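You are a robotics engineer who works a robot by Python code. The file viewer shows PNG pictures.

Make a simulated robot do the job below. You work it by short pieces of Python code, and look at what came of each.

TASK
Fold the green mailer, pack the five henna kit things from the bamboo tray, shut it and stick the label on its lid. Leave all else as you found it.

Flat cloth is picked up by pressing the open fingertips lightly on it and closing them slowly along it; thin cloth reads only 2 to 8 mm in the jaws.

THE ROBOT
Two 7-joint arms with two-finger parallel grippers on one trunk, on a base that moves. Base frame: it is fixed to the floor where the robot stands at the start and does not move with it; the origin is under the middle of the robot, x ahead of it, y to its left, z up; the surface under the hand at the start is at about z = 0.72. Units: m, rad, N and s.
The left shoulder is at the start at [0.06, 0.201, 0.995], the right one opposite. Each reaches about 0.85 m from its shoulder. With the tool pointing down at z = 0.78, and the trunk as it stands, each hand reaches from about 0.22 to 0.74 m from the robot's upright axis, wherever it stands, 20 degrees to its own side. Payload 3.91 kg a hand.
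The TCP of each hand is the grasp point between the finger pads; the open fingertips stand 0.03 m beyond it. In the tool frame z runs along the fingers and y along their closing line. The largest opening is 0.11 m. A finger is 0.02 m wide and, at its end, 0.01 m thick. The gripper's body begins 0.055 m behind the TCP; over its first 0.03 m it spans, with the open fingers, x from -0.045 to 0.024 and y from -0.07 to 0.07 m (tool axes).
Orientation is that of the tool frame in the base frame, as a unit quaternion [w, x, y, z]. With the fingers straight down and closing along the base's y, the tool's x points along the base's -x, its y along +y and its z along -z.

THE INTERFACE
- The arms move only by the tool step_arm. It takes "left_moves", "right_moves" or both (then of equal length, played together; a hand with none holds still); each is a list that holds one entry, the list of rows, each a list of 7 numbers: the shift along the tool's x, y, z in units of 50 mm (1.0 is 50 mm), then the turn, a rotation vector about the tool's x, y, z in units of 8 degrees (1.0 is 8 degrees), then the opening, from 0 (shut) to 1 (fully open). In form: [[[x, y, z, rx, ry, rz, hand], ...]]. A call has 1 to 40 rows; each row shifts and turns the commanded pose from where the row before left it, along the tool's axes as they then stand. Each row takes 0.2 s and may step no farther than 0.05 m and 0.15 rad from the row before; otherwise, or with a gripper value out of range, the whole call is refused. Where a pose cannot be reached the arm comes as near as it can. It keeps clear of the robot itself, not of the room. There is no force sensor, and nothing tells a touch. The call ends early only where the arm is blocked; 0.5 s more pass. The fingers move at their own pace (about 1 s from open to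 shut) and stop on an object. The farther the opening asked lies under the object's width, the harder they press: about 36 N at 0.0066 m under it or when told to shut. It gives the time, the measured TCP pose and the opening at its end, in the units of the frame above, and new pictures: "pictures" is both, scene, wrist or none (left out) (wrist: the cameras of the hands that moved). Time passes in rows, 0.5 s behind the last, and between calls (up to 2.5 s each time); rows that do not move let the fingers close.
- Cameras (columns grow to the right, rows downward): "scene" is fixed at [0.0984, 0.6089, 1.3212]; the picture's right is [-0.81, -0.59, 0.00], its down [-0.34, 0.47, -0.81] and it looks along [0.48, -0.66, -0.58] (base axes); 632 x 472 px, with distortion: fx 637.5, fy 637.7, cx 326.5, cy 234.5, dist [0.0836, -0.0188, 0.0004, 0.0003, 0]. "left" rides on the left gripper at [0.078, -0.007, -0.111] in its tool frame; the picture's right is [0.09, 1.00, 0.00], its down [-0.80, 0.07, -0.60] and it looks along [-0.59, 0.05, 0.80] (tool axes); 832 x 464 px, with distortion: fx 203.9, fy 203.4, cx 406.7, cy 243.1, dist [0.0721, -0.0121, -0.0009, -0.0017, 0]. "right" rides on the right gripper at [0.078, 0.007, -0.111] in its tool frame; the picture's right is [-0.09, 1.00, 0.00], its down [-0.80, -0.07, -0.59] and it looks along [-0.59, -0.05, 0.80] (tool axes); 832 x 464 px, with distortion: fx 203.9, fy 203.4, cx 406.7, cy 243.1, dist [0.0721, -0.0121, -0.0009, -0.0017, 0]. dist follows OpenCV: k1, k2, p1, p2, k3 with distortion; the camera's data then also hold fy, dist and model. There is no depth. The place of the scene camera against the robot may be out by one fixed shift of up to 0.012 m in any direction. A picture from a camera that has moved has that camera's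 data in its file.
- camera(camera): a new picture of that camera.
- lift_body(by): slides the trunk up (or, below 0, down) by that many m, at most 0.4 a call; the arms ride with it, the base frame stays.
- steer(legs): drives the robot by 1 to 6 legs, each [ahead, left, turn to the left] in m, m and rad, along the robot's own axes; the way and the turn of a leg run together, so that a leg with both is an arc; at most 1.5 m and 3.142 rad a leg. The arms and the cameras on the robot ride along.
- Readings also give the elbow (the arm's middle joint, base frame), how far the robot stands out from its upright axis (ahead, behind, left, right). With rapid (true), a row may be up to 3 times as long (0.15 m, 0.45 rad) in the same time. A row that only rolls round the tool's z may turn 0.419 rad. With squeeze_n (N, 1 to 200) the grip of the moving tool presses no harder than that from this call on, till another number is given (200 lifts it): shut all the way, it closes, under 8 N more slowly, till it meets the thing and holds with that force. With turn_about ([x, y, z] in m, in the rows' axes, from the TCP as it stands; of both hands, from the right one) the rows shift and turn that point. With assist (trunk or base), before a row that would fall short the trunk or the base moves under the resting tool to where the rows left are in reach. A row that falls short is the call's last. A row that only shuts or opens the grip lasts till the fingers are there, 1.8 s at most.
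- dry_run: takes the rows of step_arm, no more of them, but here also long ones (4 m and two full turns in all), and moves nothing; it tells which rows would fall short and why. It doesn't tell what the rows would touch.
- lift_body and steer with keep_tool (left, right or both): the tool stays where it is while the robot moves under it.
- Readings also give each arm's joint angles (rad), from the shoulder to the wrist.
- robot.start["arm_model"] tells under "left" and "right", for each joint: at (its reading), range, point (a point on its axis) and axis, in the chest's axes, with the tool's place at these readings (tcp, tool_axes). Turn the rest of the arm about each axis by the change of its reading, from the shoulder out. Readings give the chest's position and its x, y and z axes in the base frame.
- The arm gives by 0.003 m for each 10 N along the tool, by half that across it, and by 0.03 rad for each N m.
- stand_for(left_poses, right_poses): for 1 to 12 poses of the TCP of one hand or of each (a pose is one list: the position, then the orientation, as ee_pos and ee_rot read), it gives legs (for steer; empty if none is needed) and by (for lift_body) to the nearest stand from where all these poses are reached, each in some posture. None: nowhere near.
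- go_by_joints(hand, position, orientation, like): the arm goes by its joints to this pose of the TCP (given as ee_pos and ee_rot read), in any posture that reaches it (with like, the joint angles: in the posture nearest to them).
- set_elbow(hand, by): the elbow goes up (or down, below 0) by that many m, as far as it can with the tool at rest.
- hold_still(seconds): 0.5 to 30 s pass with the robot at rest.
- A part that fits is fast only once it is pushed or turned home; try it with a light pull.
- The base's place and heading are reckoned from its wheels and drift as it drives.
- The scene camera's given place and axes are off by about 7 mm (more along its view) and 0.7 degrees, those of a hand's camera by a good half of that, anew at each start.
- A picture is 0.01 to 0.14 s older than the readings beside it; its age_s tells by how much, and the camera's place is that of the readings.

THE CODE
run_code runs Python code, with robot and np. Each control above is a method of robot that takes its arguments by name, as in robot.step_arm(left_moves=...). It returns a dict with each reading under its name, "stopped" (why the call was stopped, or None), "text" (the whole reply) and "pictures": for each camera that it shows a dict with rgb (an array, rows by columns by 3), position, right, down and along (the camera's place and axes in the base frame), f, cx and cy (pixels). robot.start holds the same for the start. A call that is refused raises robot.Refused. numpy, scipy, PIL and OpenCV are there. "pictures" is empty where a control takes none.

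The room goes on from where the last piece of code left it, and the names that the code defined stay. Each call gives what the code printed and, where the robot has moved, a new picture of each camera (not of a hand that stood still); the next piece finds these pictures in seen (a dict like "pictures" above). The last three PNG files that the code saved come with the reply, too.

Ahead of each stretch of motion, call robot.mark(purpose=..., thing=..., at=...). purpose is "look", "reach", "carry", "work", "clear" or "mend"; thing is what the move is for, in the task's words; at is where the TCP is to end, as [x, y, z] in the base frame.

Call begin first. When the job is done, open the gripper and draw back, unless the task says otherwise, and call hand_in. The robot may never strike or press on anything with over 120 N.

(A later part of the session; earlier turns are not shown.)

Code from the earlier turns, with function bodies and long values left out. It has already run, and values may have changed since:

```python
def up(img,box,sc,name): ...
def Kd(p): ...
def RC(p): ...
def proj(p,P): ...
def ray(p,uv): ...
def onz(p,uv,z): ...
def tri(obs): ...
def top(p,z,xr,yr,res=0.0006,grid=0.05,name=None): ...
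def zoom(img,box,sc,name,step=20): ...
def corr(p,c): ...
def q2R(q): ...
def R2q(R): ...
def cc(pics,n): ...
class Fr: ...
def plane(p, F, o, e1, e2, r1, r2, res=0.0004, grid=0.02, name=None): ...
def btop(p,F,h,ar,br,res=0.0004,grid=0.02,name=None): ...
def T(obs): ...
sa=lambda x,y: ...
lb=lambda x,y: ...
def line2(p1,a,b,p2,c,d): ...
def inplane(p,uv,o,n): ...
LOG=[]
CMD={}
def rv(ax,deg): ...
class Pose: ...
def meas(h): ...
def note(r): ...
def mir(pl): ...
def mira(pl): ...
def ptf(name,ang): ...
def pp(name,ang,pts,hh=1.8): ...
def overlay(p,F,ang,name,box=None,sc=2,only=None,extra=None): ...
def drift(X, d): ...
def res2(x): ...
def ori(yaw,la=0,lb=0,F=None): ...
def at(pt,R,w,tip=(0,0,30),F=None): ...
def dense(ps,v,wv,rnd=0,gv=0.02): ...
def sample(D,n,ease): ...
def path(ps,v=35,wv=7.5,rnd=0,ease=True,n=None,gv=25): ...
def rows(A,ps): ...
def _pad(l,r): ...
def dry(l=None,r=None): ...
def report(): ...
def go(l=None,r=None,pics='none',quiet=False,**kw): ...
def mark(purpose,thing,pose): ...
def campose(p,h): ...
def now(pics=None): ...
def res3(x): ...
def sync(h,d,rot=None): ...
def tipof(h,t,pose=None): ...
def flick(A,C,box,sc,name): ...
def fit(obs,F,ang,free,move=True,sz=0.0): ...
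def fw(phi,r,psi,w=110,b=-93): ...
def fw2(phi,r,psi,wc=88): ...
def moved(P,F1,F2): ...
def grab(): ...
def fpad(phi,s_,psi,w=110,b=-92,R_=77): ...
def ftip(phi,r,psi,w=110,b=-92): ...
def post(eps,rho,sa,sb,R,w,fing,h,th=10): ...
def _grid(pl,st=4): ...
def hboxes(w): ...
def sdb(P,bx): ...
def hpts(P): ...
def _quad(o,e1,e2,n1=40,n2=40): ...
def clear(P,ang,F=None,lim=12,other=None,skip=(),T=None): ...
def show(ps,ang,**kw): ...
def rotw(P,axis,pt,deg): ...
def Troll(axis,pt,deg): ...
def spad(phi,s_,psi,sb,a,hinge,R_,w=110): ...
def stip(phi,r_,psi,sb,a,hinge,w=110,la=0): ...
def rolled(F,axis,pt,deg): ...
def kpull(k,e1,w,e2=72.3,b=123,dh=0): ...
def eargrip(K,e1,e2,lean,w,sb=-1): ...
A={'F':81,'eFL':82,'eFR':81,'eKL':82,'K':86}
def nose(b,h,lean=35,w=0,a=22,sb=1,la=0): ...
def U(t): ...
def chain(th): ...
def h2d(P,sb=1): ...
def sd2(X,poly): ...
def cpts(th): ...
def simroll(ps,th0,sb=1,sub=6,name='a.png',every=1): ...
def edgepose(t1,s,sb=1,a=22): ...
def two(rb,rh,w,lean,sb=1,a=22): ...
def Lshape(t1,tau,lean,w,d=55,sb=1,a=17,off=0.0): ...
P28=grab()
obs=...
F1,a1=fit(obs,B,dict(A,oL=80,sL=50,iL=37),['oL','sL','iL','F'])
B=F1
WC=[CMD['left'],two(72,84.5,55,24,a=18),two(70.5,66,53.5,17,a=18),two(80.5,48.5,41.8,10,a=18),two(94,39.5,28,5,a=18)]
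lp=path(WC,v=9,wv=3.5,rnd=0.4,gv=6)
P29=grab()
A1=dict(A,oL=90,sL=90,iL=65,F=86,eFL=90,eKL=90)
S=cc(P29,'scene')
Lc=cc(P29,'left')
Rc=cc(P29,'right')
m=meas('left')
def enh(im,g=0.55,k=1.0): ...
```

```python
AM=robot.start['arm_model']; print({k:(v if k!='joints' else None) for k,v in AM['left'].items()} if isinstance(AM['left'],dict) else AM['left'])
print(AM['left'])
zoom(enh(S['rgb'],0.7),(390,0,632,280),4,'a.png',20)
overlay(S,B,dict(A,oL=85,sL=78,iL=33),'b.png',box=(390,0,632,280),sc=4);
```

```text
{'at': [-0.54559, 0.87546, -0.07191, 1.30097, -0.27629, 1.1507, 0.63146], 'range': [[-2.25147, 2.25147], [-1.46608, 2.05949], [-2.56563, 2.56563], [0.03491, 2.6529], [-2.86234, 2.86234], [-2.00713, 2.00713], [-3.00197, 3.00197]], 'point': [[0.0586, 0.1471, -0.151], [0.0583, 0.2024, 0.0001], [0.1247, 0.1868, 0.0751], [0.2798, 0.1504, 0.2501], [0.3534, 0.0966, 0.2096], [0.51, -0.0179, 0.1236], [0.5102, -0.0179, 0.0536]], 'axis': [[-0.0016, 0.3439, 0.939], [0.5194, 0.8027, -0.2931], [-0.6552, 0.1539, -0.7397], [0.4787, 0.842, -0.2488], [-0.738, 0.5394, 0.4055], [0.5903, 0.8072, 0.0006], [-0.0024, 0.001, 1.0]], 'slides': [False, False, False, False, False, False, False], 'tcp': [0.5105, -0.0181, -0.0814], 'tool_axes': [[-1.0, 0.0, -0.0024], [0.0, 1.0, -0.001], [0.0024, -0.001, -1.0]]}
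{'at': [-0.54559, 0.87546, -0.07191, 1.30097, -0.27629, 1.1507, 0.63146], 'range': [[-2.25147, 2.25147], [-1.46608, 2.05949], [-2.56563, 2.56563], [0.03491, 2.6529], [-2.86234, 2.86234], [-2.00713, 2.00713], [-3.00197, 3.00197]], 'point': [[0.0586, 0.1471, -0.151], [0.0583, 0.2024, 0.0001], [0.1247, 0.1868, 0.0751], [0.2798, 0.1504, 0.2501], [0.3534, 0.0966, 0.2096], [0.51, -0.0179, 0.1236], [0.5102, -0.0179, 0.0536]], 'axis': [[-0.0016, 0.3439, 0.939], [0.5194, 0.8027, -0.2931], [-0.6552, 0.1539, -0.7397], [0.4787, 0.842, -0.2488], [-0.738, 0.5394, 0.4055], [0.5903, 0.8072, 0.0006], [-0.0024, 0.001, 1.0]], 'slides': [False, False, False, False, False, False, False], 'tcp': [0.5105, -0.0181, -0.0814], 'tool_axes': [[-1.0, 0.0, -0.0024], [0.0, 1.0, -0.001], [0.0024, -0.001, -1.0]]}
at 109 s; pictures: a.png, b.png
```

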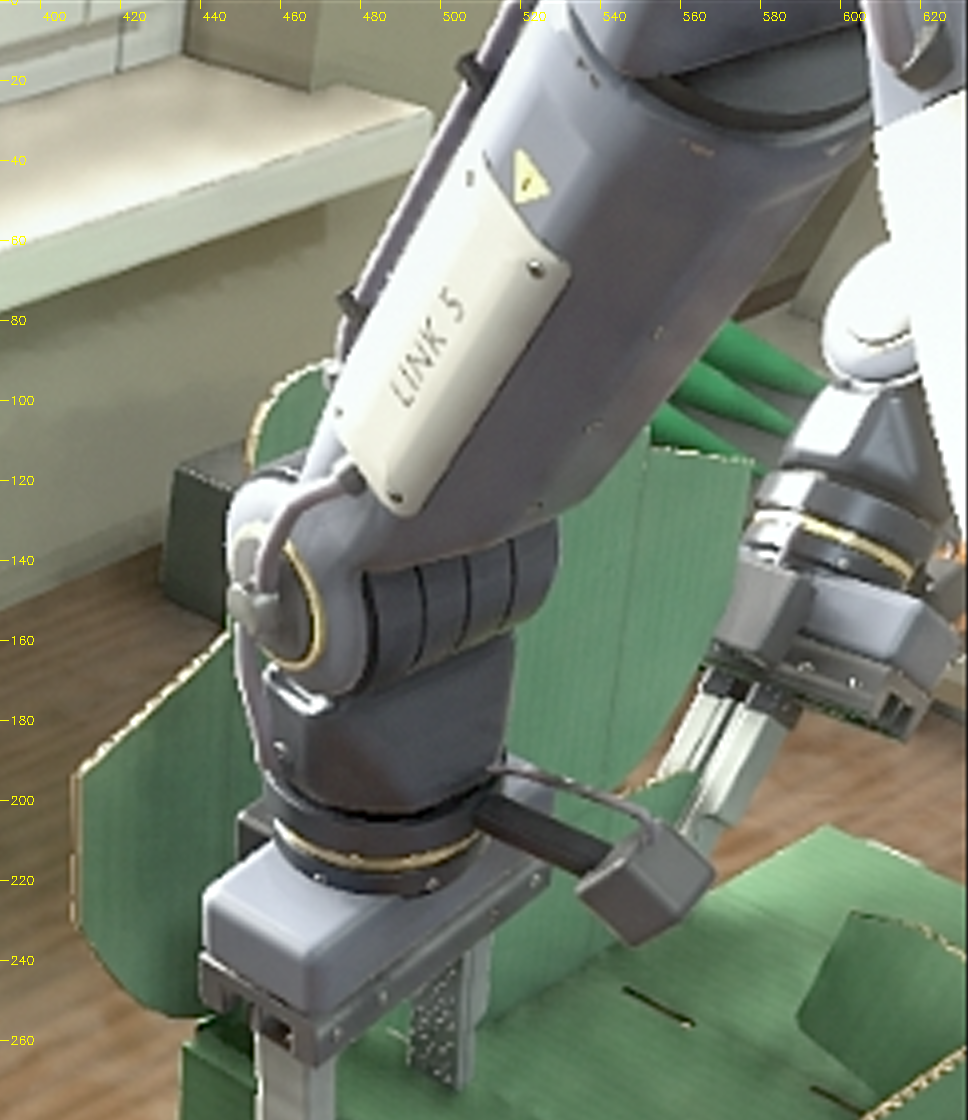

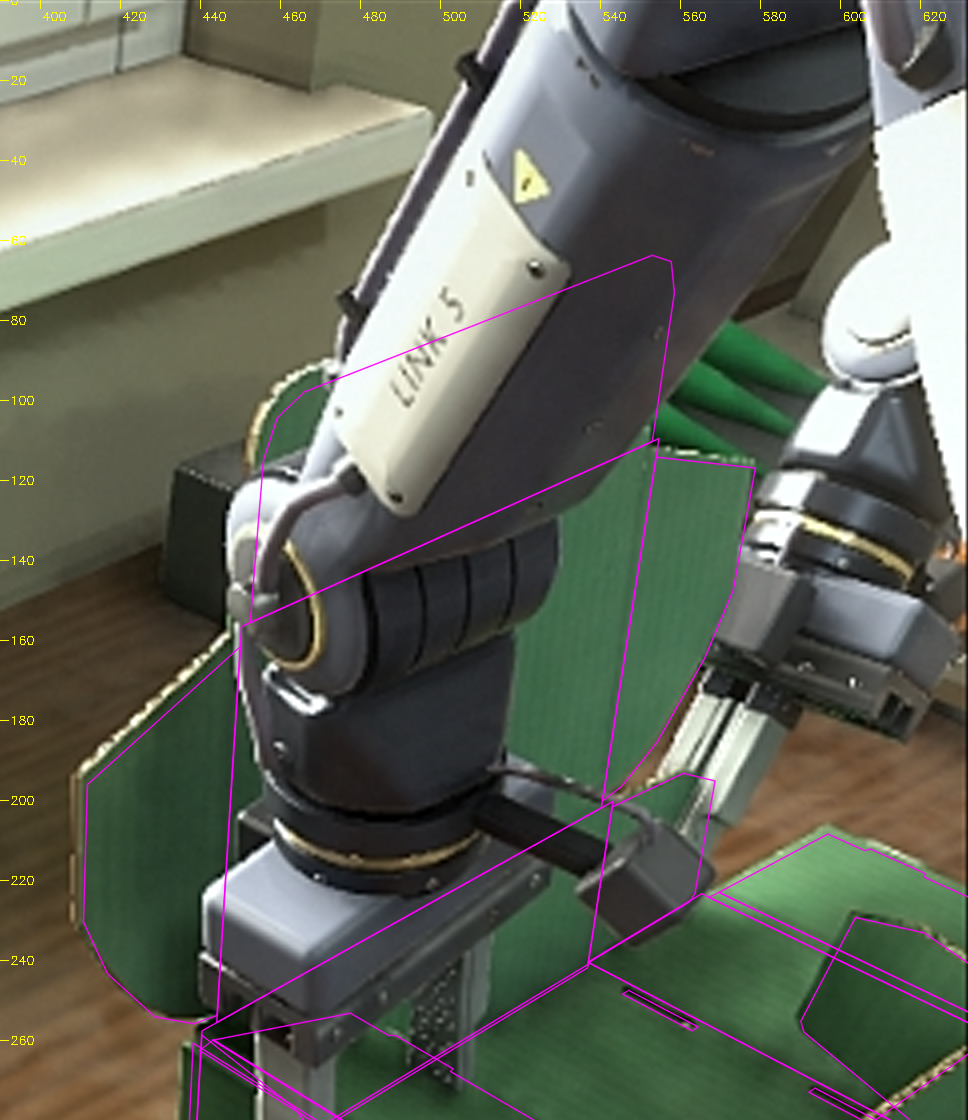

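```python
P30=grab(); S=cc(P30,'scene'); Lc=cc(P30,'left'); Rc=cc(P30,'right')
print('cam',np.round(B.l(Lc['position'])*1000,1))
for nm,uv,h_ in [('ear in',(460.5,10),77),('ear out',(467,10),77),('ear in2',(460,32),78),('ear out2',(466.5,32),78),('h3',(457,34.5),82),('h2 in',(468.5,30),80),('outer out',(475,24),80),('h2 mid',(448,150),80),('h3 mid',(438,150),82),('h2 back',(424,278),80),('h3 back',(418,278),82)]:
    print(nm,np.round(B.l(onz(Lc,uv,B.o[2]+h_/1000))*1000,1))
Aq=dict(A,oL=86,sL=78,iL=33,eFL=89,eKL=89,F=82,K=85)
Rq=dict(Rc,rgb=enh(Rc['rgb'],0.5,1.8)); overlay(Rq,B,Aq,'c.png',box=(420,230,540,280),sc=11)
Lq=dict(Lc,rgb=enh(Lc['rgb'])); overlay(Lq,B,Aq,'b.png',box=(300,0,500,290),sc=4.5)
Sq=dict(S,rgb=enh(S['rgb'])); overlay(Sq,B,Aq,'a.png',box=(420,235,590,375),sc=8)
print({k:v for k,v in robot.camera(camera='left').items() if k not in('pictures',)})
```

```text
cam [-58.2 118.7 200.5]
ear in [[-81.7 114.5  77. ]]
ear out [[-81.8 116.9  77. ]]
ear in2 [[-75.9 115.8  78. ]]
ear out2 [[-76.  118.3  78. ]]
h3 [[-74.7 114.9  82. ]]
h2 in [[-76.3 118.9  80. ]]
outer out [[-77.9 121.   80. ]]
h2 mid [[-33.8 120.2  80. ]]
h3 mid [[-33.6 115.1  82. ]]
h2 back [[ 64.5 120.9  80. ]]
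h3 back [[ 63.8 116.1  82. ]]
{'stopped': None, 'text': 'taken', 'taken': ''}
at 109 s; pictures: c.png, b.png, a.png
```

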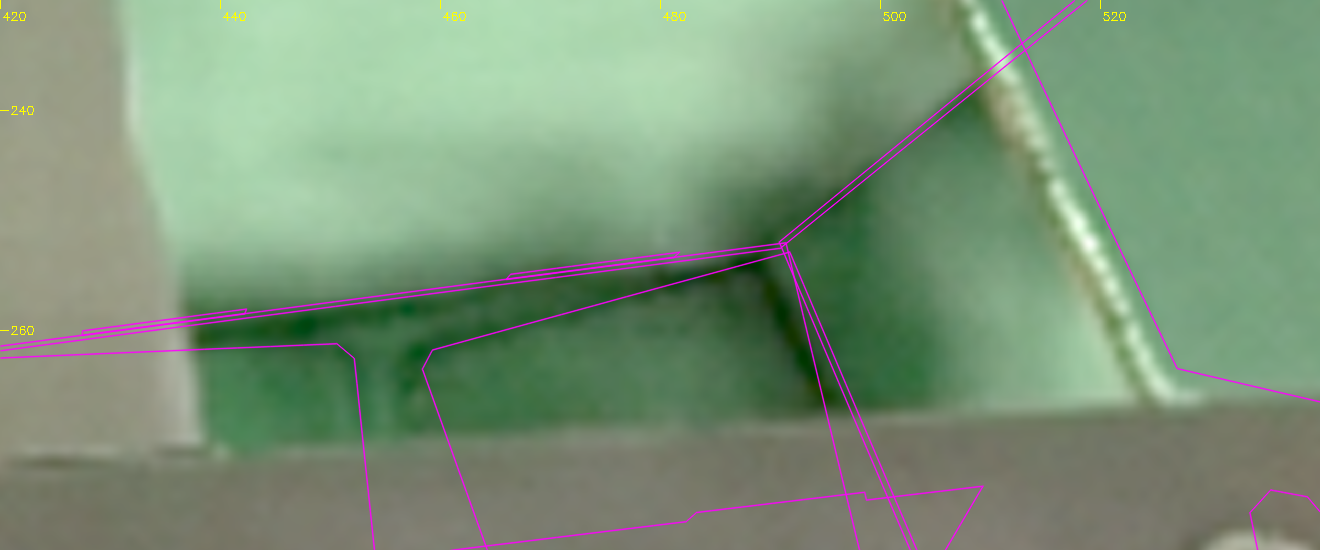

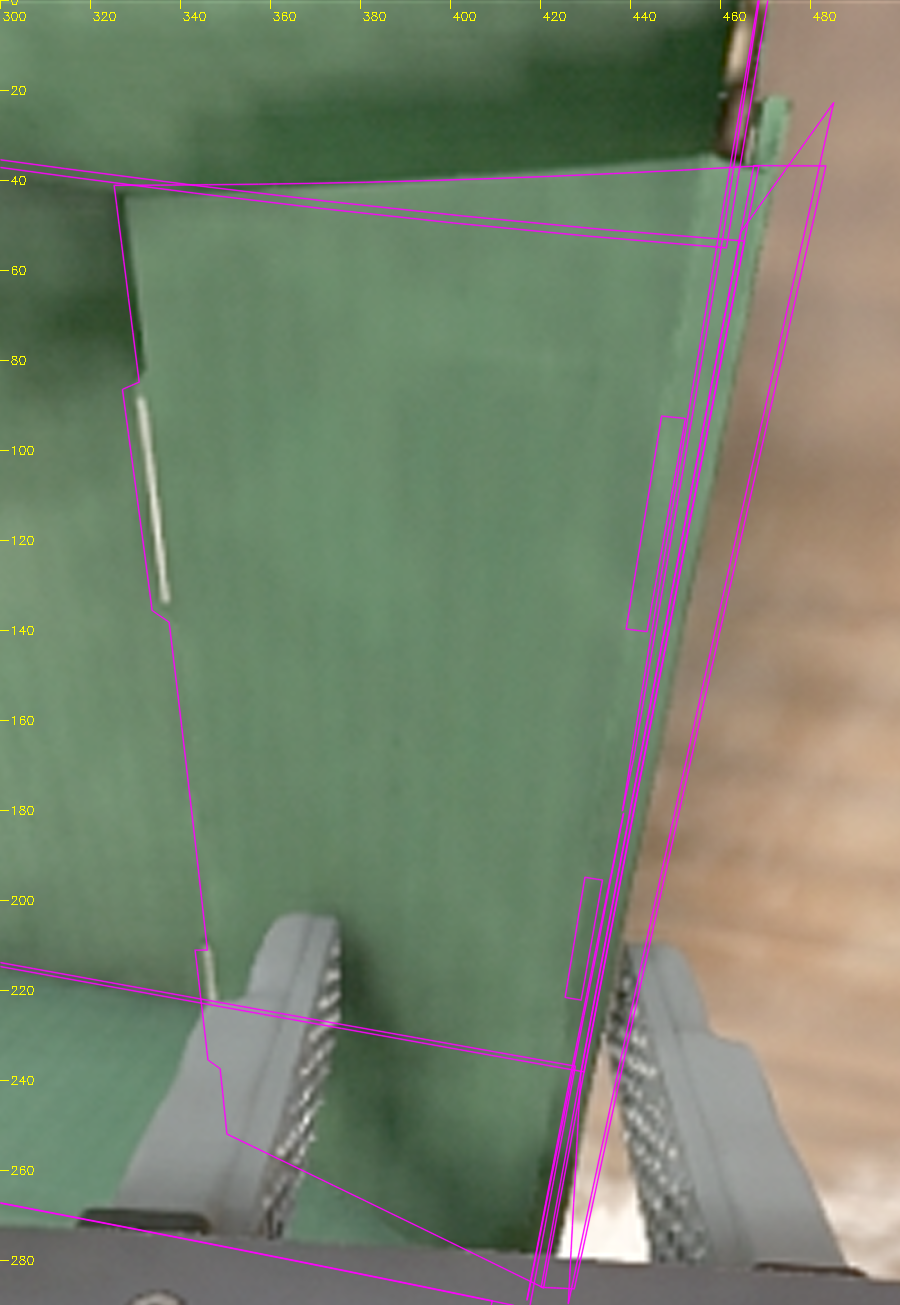

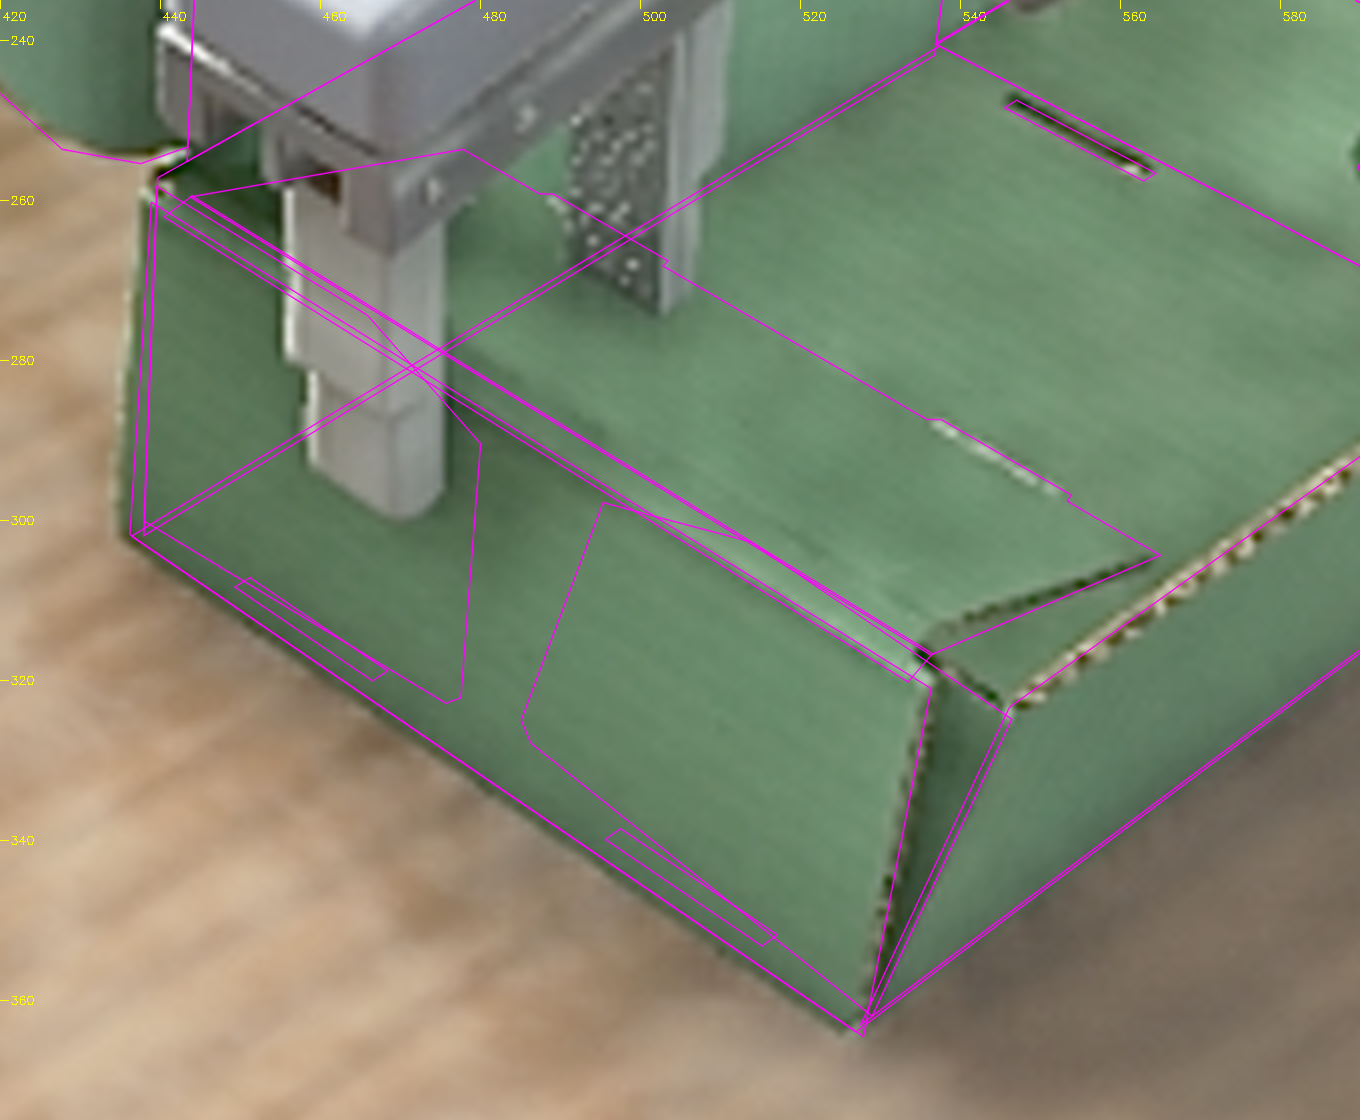

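```python
r=robot.hold_still(seconds=0.5); print(r['text']); note(r); report()
m=meas('left'); print('pads',tipof('left',(0,-m.w*500,30)),tipof('left',(0,m.w*500,30)))
for P in (P28,P29,P30): print({n:(np.round(B.l(P[n]['position'])*1000,1),P[n].get('age_s')) for n in('left',)})
```

```text
time: 109.3
left_ee_pos: [0.3352, -0.0455, 0.813]
left_ee_rot: [-0.007, 0.119, 0.989, -0.093]
left_width: 0.0459
left_joint angles: [-0.497, 0.691, -0.351, 1.977, 0.106, 0.511, 0.237]
left_elbow: [0.2127, 0.1129, 1.2755]
right_ee_pos: [0.328, -0.3356, 0.7709]
right_ee_rot: [0.224, -0.579, 0.755, 0.214]
right_width: 0.002
right_joint angles: [0.501, 0.962, 0.414, 1.449, -0.122, 0.956, -1.785]
right_elbow: [0.0639, -0.4582, 1.1301]
trunk travel left (down, up): [-0.439, 0.151]
robot x, y, heading: [-0.0888, 0.0155, -0.345]
stands out: [0.584, 0.287, 0.295, 0.47]
chest position: [-0.0853, 0.0151, 0.9942]
chest axes: [[0.9388, -0.3444, -0.0023], [0.3444, 0.9388, 0.0007], [0.0019, -0.0014, 1.0]]
left tcp [ 21.4 103.3  93.9] err [-0.5  0.3 -0.3] rot err [ 0.91  0.2  -0.23] w 45.9/59.5 [-0.497, 0.691, -0.351, 1.977, 0.106, 0.511, 0.237]
right tcp [  82.4 -180.4   51.8] err [ 3.  -1.2  2.2] rot err [ 0.71  0.69 -0.96] w 2.0/0.0 [0.501, 0.962, 0.414, 1.449, -0.122, 0.956, -1.785]
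pads [21.5 75.2 68.6] [ 21.7 120.3  60.1]
{'left': (array([-59. , 175.6, 205.5]), 0.044)}
{'left': (array([-58.1, 118. , 205. ]), 0.036)}
{'left': (array([-58.1, 118. , 205. ]), 0.036)}
at 109 s; pictures: scene
```

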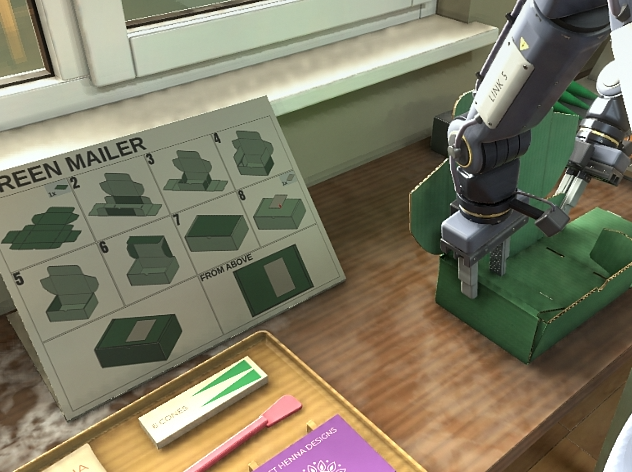

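```python
CMD['left']=meas('left')
def quant(ps,w0,mn=0.0033):
    "hold the opening until it changes by at least mn"
    out=[];w=w0;wf=ps[-1].w
    for i,P in enumerate(ps):
        if abs(P.w-w)>=mn and (abs(wf-P.w)>=mn or abs(wf-P.w)<1e-6): w=P.w
        elif abs(P.w-w)>=mn and abs(wf-w)>=mn: w=wf
        out.append(Pose(P.p,P.R,w))
    return out
T=two(81,57.5,40.3,8,a=20)
lp=quant(path([CMD['left'],T],n=3,ease=False),CMD['left'].w); lp[0]=Pose(lp[0].p,lp[0].R,lp[-1].w); lp[1]=Pose(lp[1].p,lp[1].R,lp[-1].w)
print([round(p.w*1000,1) for p in lp])
mark('work','left side wall of the green mailer',lp[-1])
go(lp+[lp[-1]])
m=meas('left'); print('pads',tipof('left',(0,-m.w*500,30)),tipof('left',(0,m.w*500,30)))
P31=grab()
zoom(enh(P31['scene']['rgb']),(420,235,590,375),8,'a.png',10)
zoom(enh(P31['left']['rgb']),(300,0,500,290),4.5,'b.png',20);
```

```text
[40.3, 40.3, 40.3]
t 111.4 rows 4
left tcp [ 17.5 106.5  84.1] err [-2.5  1.4 -0.3] rot err [ 0.19 -0.33  0.34] w 40.1/40.3 [-0.543, 0.73, -0.389, 1.976, 0.086, 0.506, 0.283]
right tcp [  82.4 -180.    52. ] err [ 3.  -0.8  2.4] rot err [ 0.55  0.78 -0.76] w 2.0/0.0 [0.497, 0.962, 0.412, 1.449, -0.124, 0.956, -1.784]
pads [17.8 82.6 57.1] [ 17.6 122.3  51.6]
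at 111 s; pictures: scene, left, a.png, b.png
```

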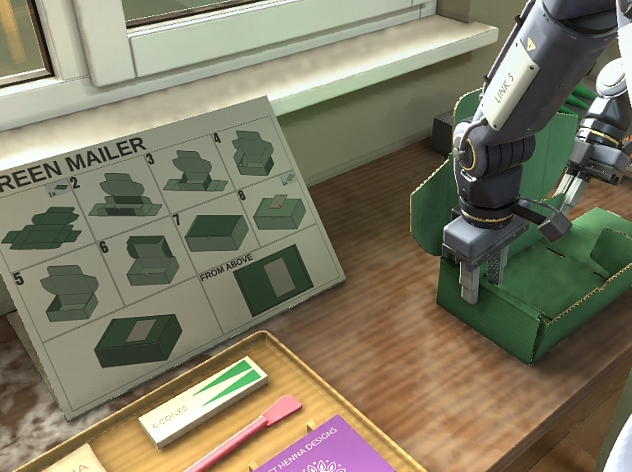

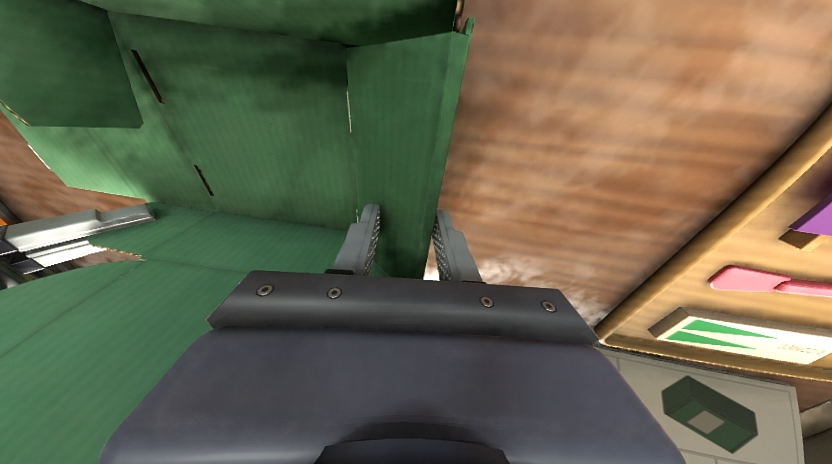

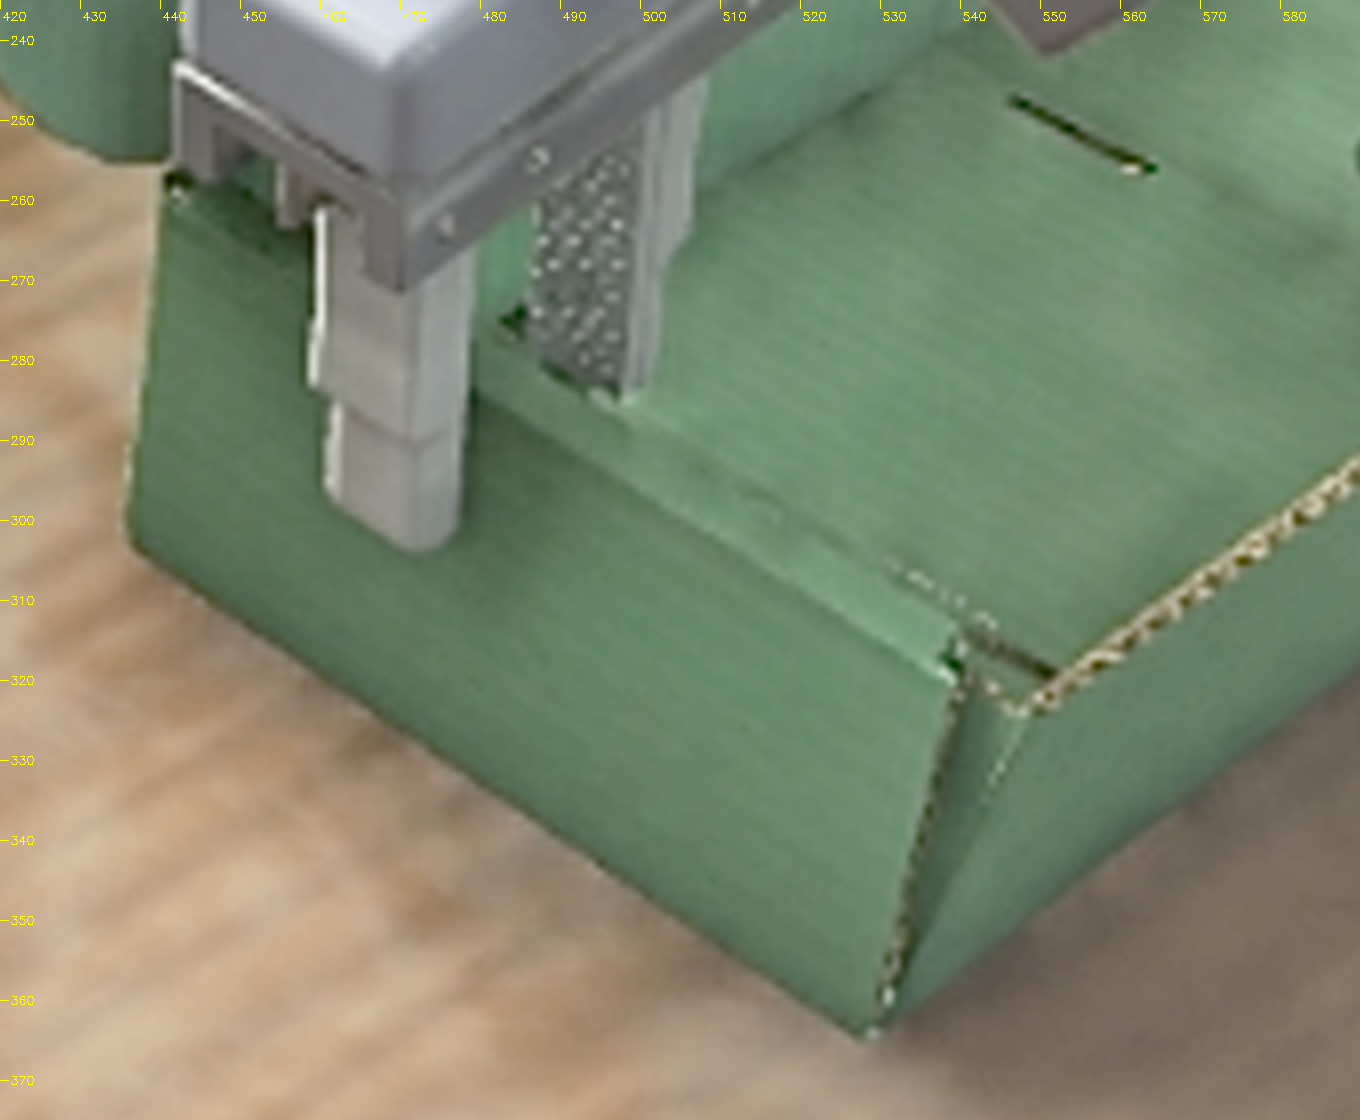

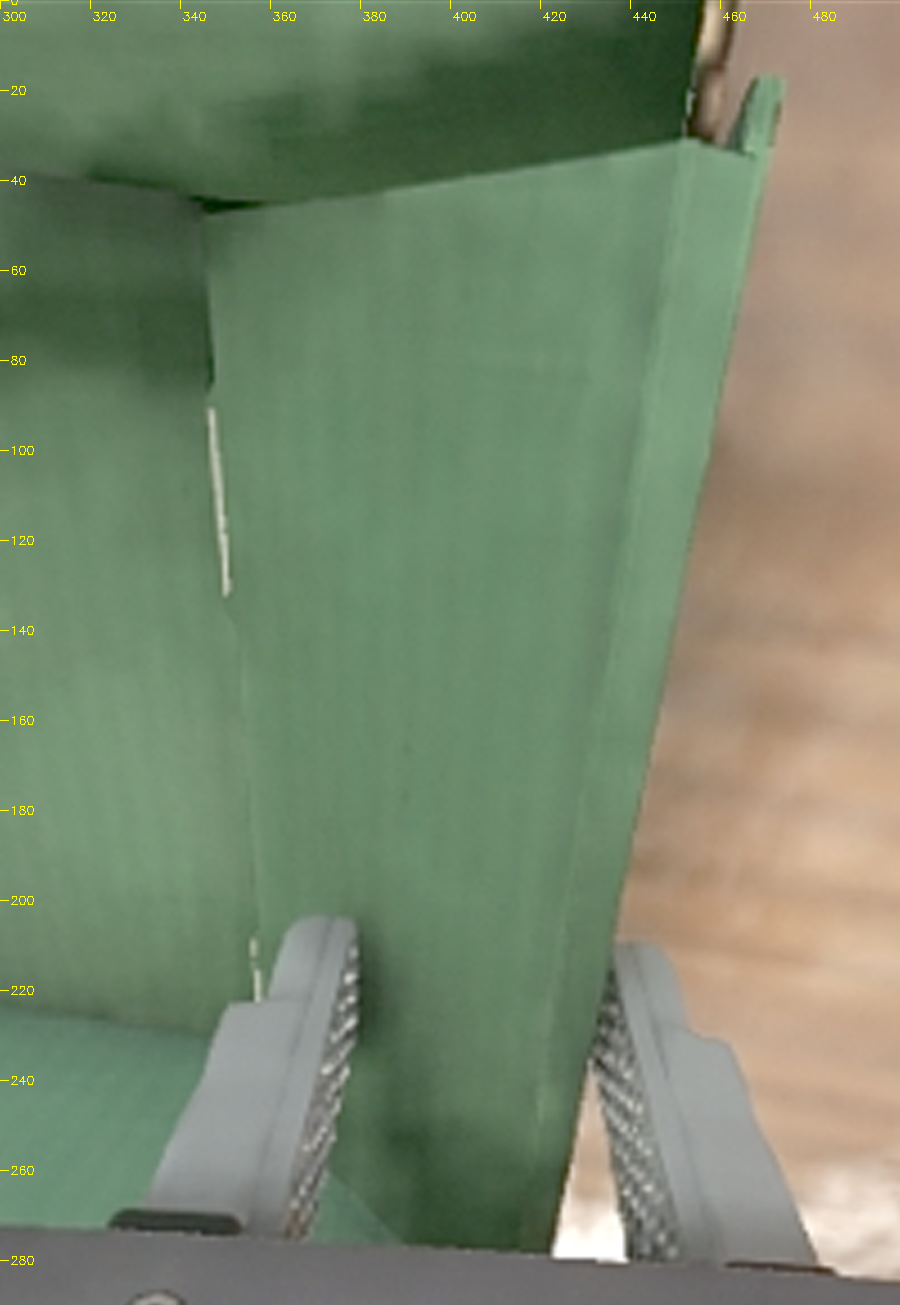

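```python
Wd=[CMD['left'],two(88,48.5,33.2,5.5,a=19),two(97,42,24.2,3,a=19),two(103,38,18.1,1.5,a=19)]
lp=path(Wd,n=6,v=100,wv=50,gv=5,ease=False)
# the fingers lag the arm by about a row: ask for each opening one row early
ws=[p.w for p in lp][1:]+[lp[-1].w]
lp=quant([Pose(p.p,p.R,w) for p,w in zip(lp,ws)],CMD['left'].w)
print([round(p.w*1000,1) for p in lp])
mark('work','left side wall of the green mailer',lp[-1])
go(lp)
m=meas('left'); print('pads',tipof('left',(0,-m.w*500,30)),tipof('left',(0,m.w*500,30)))
P32=grab()
zoom(enh(P32['scene']['rgb']),(420,235,590,375),8,'a.png',10)
zoom(enh(P32['left']['rgb']),(300,0,500,290),4.5,'b.png',20)
zoom(enh(P32['right']['rgb'],0.5,1.8),(420,230,540,280),11,'c.png',10);
```

```text
[32.9, 29.2, 25.5, 21.8, 18.1, 18.1]
t 113.6 rows 6
left tcp [ 17.9 112.7  72.1] err [-1.1 -0.1  4.3] rot err [-0.42 -0.34  0.34] w 19.0/18.1 [-0.625, 0.801, -0.469, 1.953, 0.042, 0.524, 0.356]
right tcp [  82.3 -180.    52. ] err [ 2.9 -0.8  2.4] rot err [ 0.72  0.65 -0.8 ] w 2.0/0.0 [0.496, 0.963, 0.41, 1.447, -0.124, 0.956, -1.784]
pads [ 18.1 102.2  42.4] [ 18.  121.2  41.8]
at 115 s; pictures: scene, left, a.png, b.png, c.png
```

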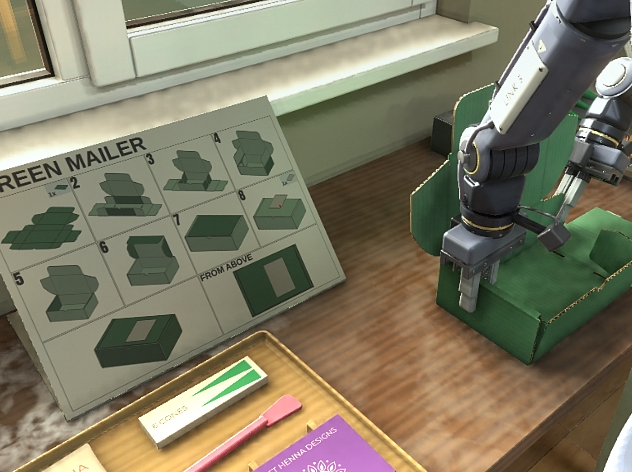

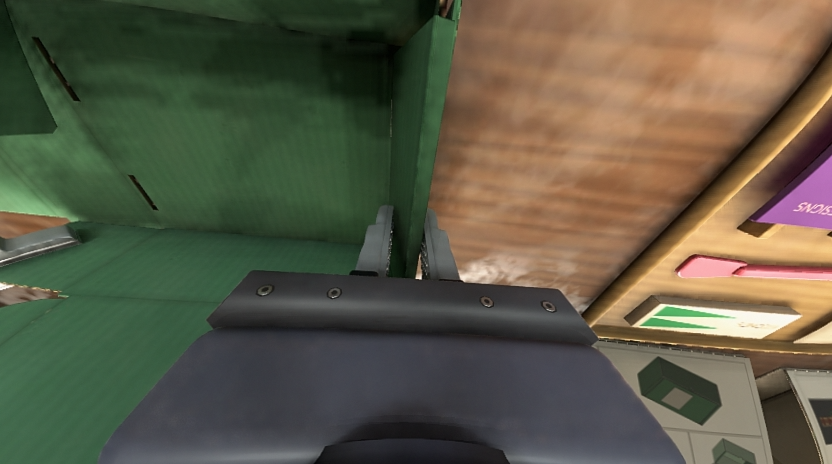

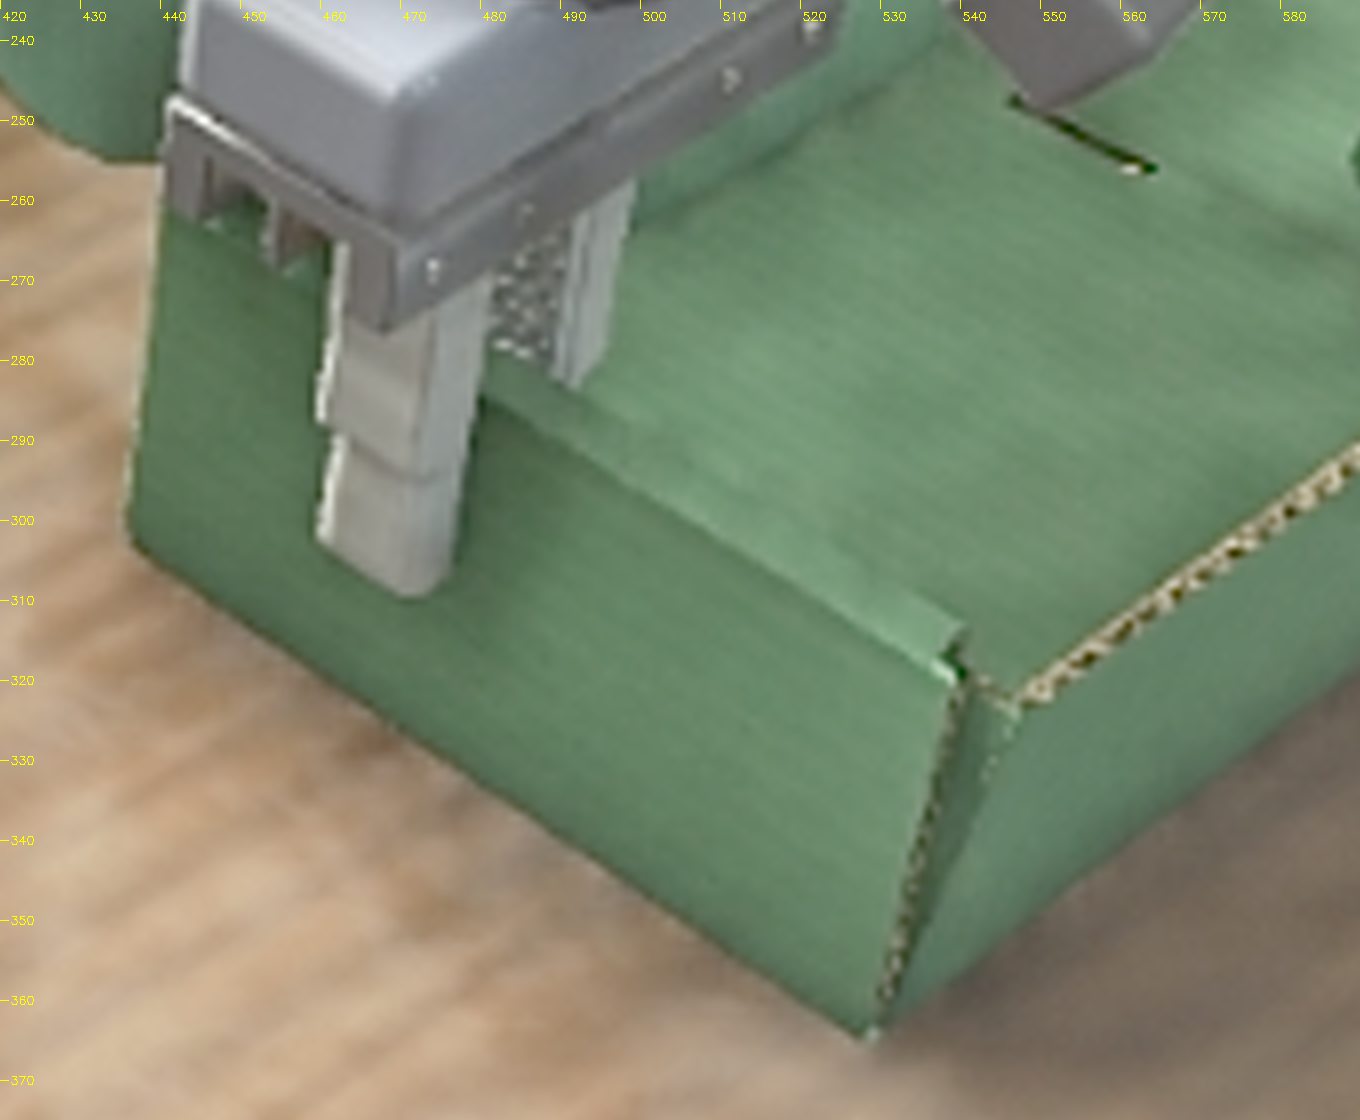

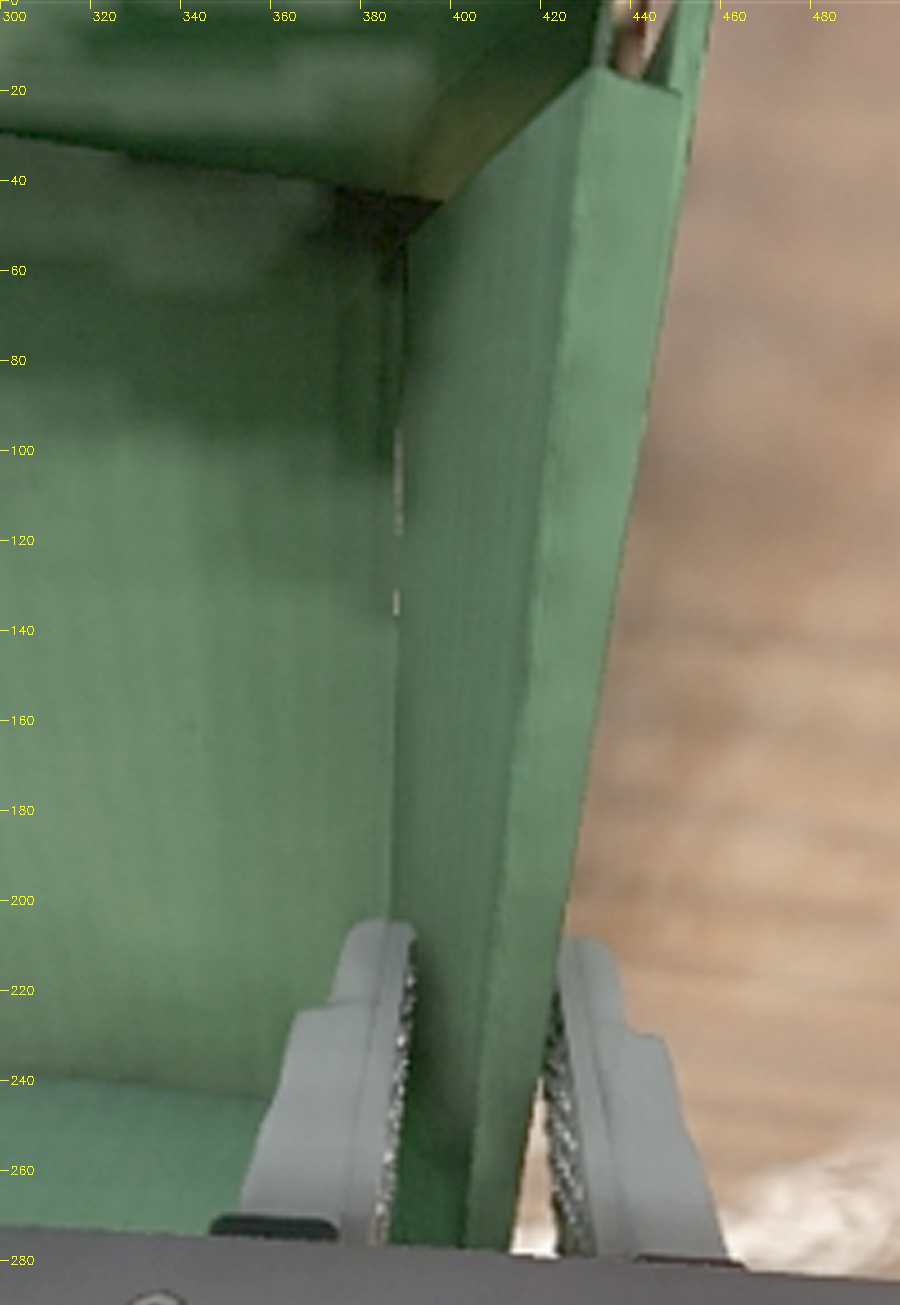

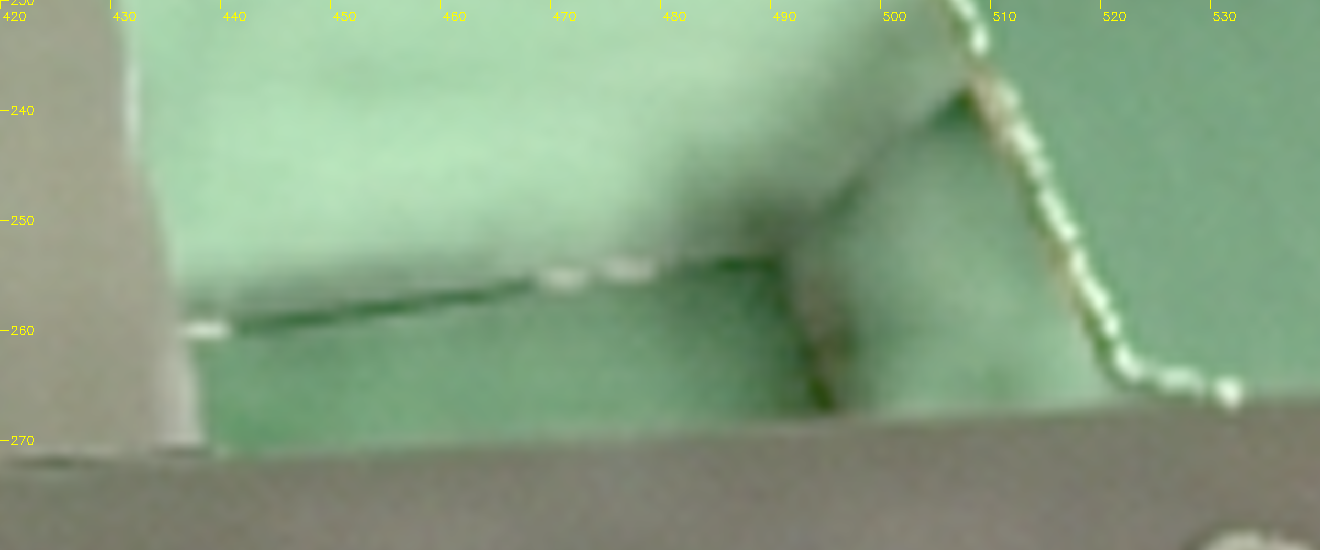

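```python
def pinchL(b,h,w,a=19,sb=1): return at((a,sb*b,h),ori(0,0,0),w)
lp=[pinchL(115,41,12.5),pinchL(117,41,0),pinchL(117.2,41,0),pinchL(117.2,41,0)]
mark('work','tabs of the left side wall',lp[-1])
go(lp)
m=meas('left'); print('pads',tipof('left',(0,-m.w*500,30)),tipof('left',(0,m.w*500,30)))
P33=grab()
zoom(enh(P33['scene']['rgb']),(420,235,590,375),8,'a.png',10)
zoom(enh(P33['left']['rgb']),(300,0,500,290),4.5,'b.png',20)
zoom(enh(P33['right']['rgb'],0.5,1.8),(420,230,540,280),11,'c.png',10);
```

```text
t 115.5 rows 4
left tcp [ 18.2 116.6  70.6] err [-0.8 -0.6 -0.4] rot err [ 0.25 -0.2   0.58] w 7.9/0.0 [-0.656, 0.82, -0.499, 1.951, 0.026, 0.534, 0.382]
right tcp [  82.1 -180.    50.2] err [ 2.7 -0.8  0.6] rot err [ 1.15  0.73 -0.64] w 2.0/0.0 [0.501, 0.967, 0.415, 1.447, -0.12, 0.96, -1.789]
pads [ 18.3 112.7  40.5] [ 18.3 120.6  40.6]
at 116 s; pictures: scene, left, a.png, b.png, c.png
```

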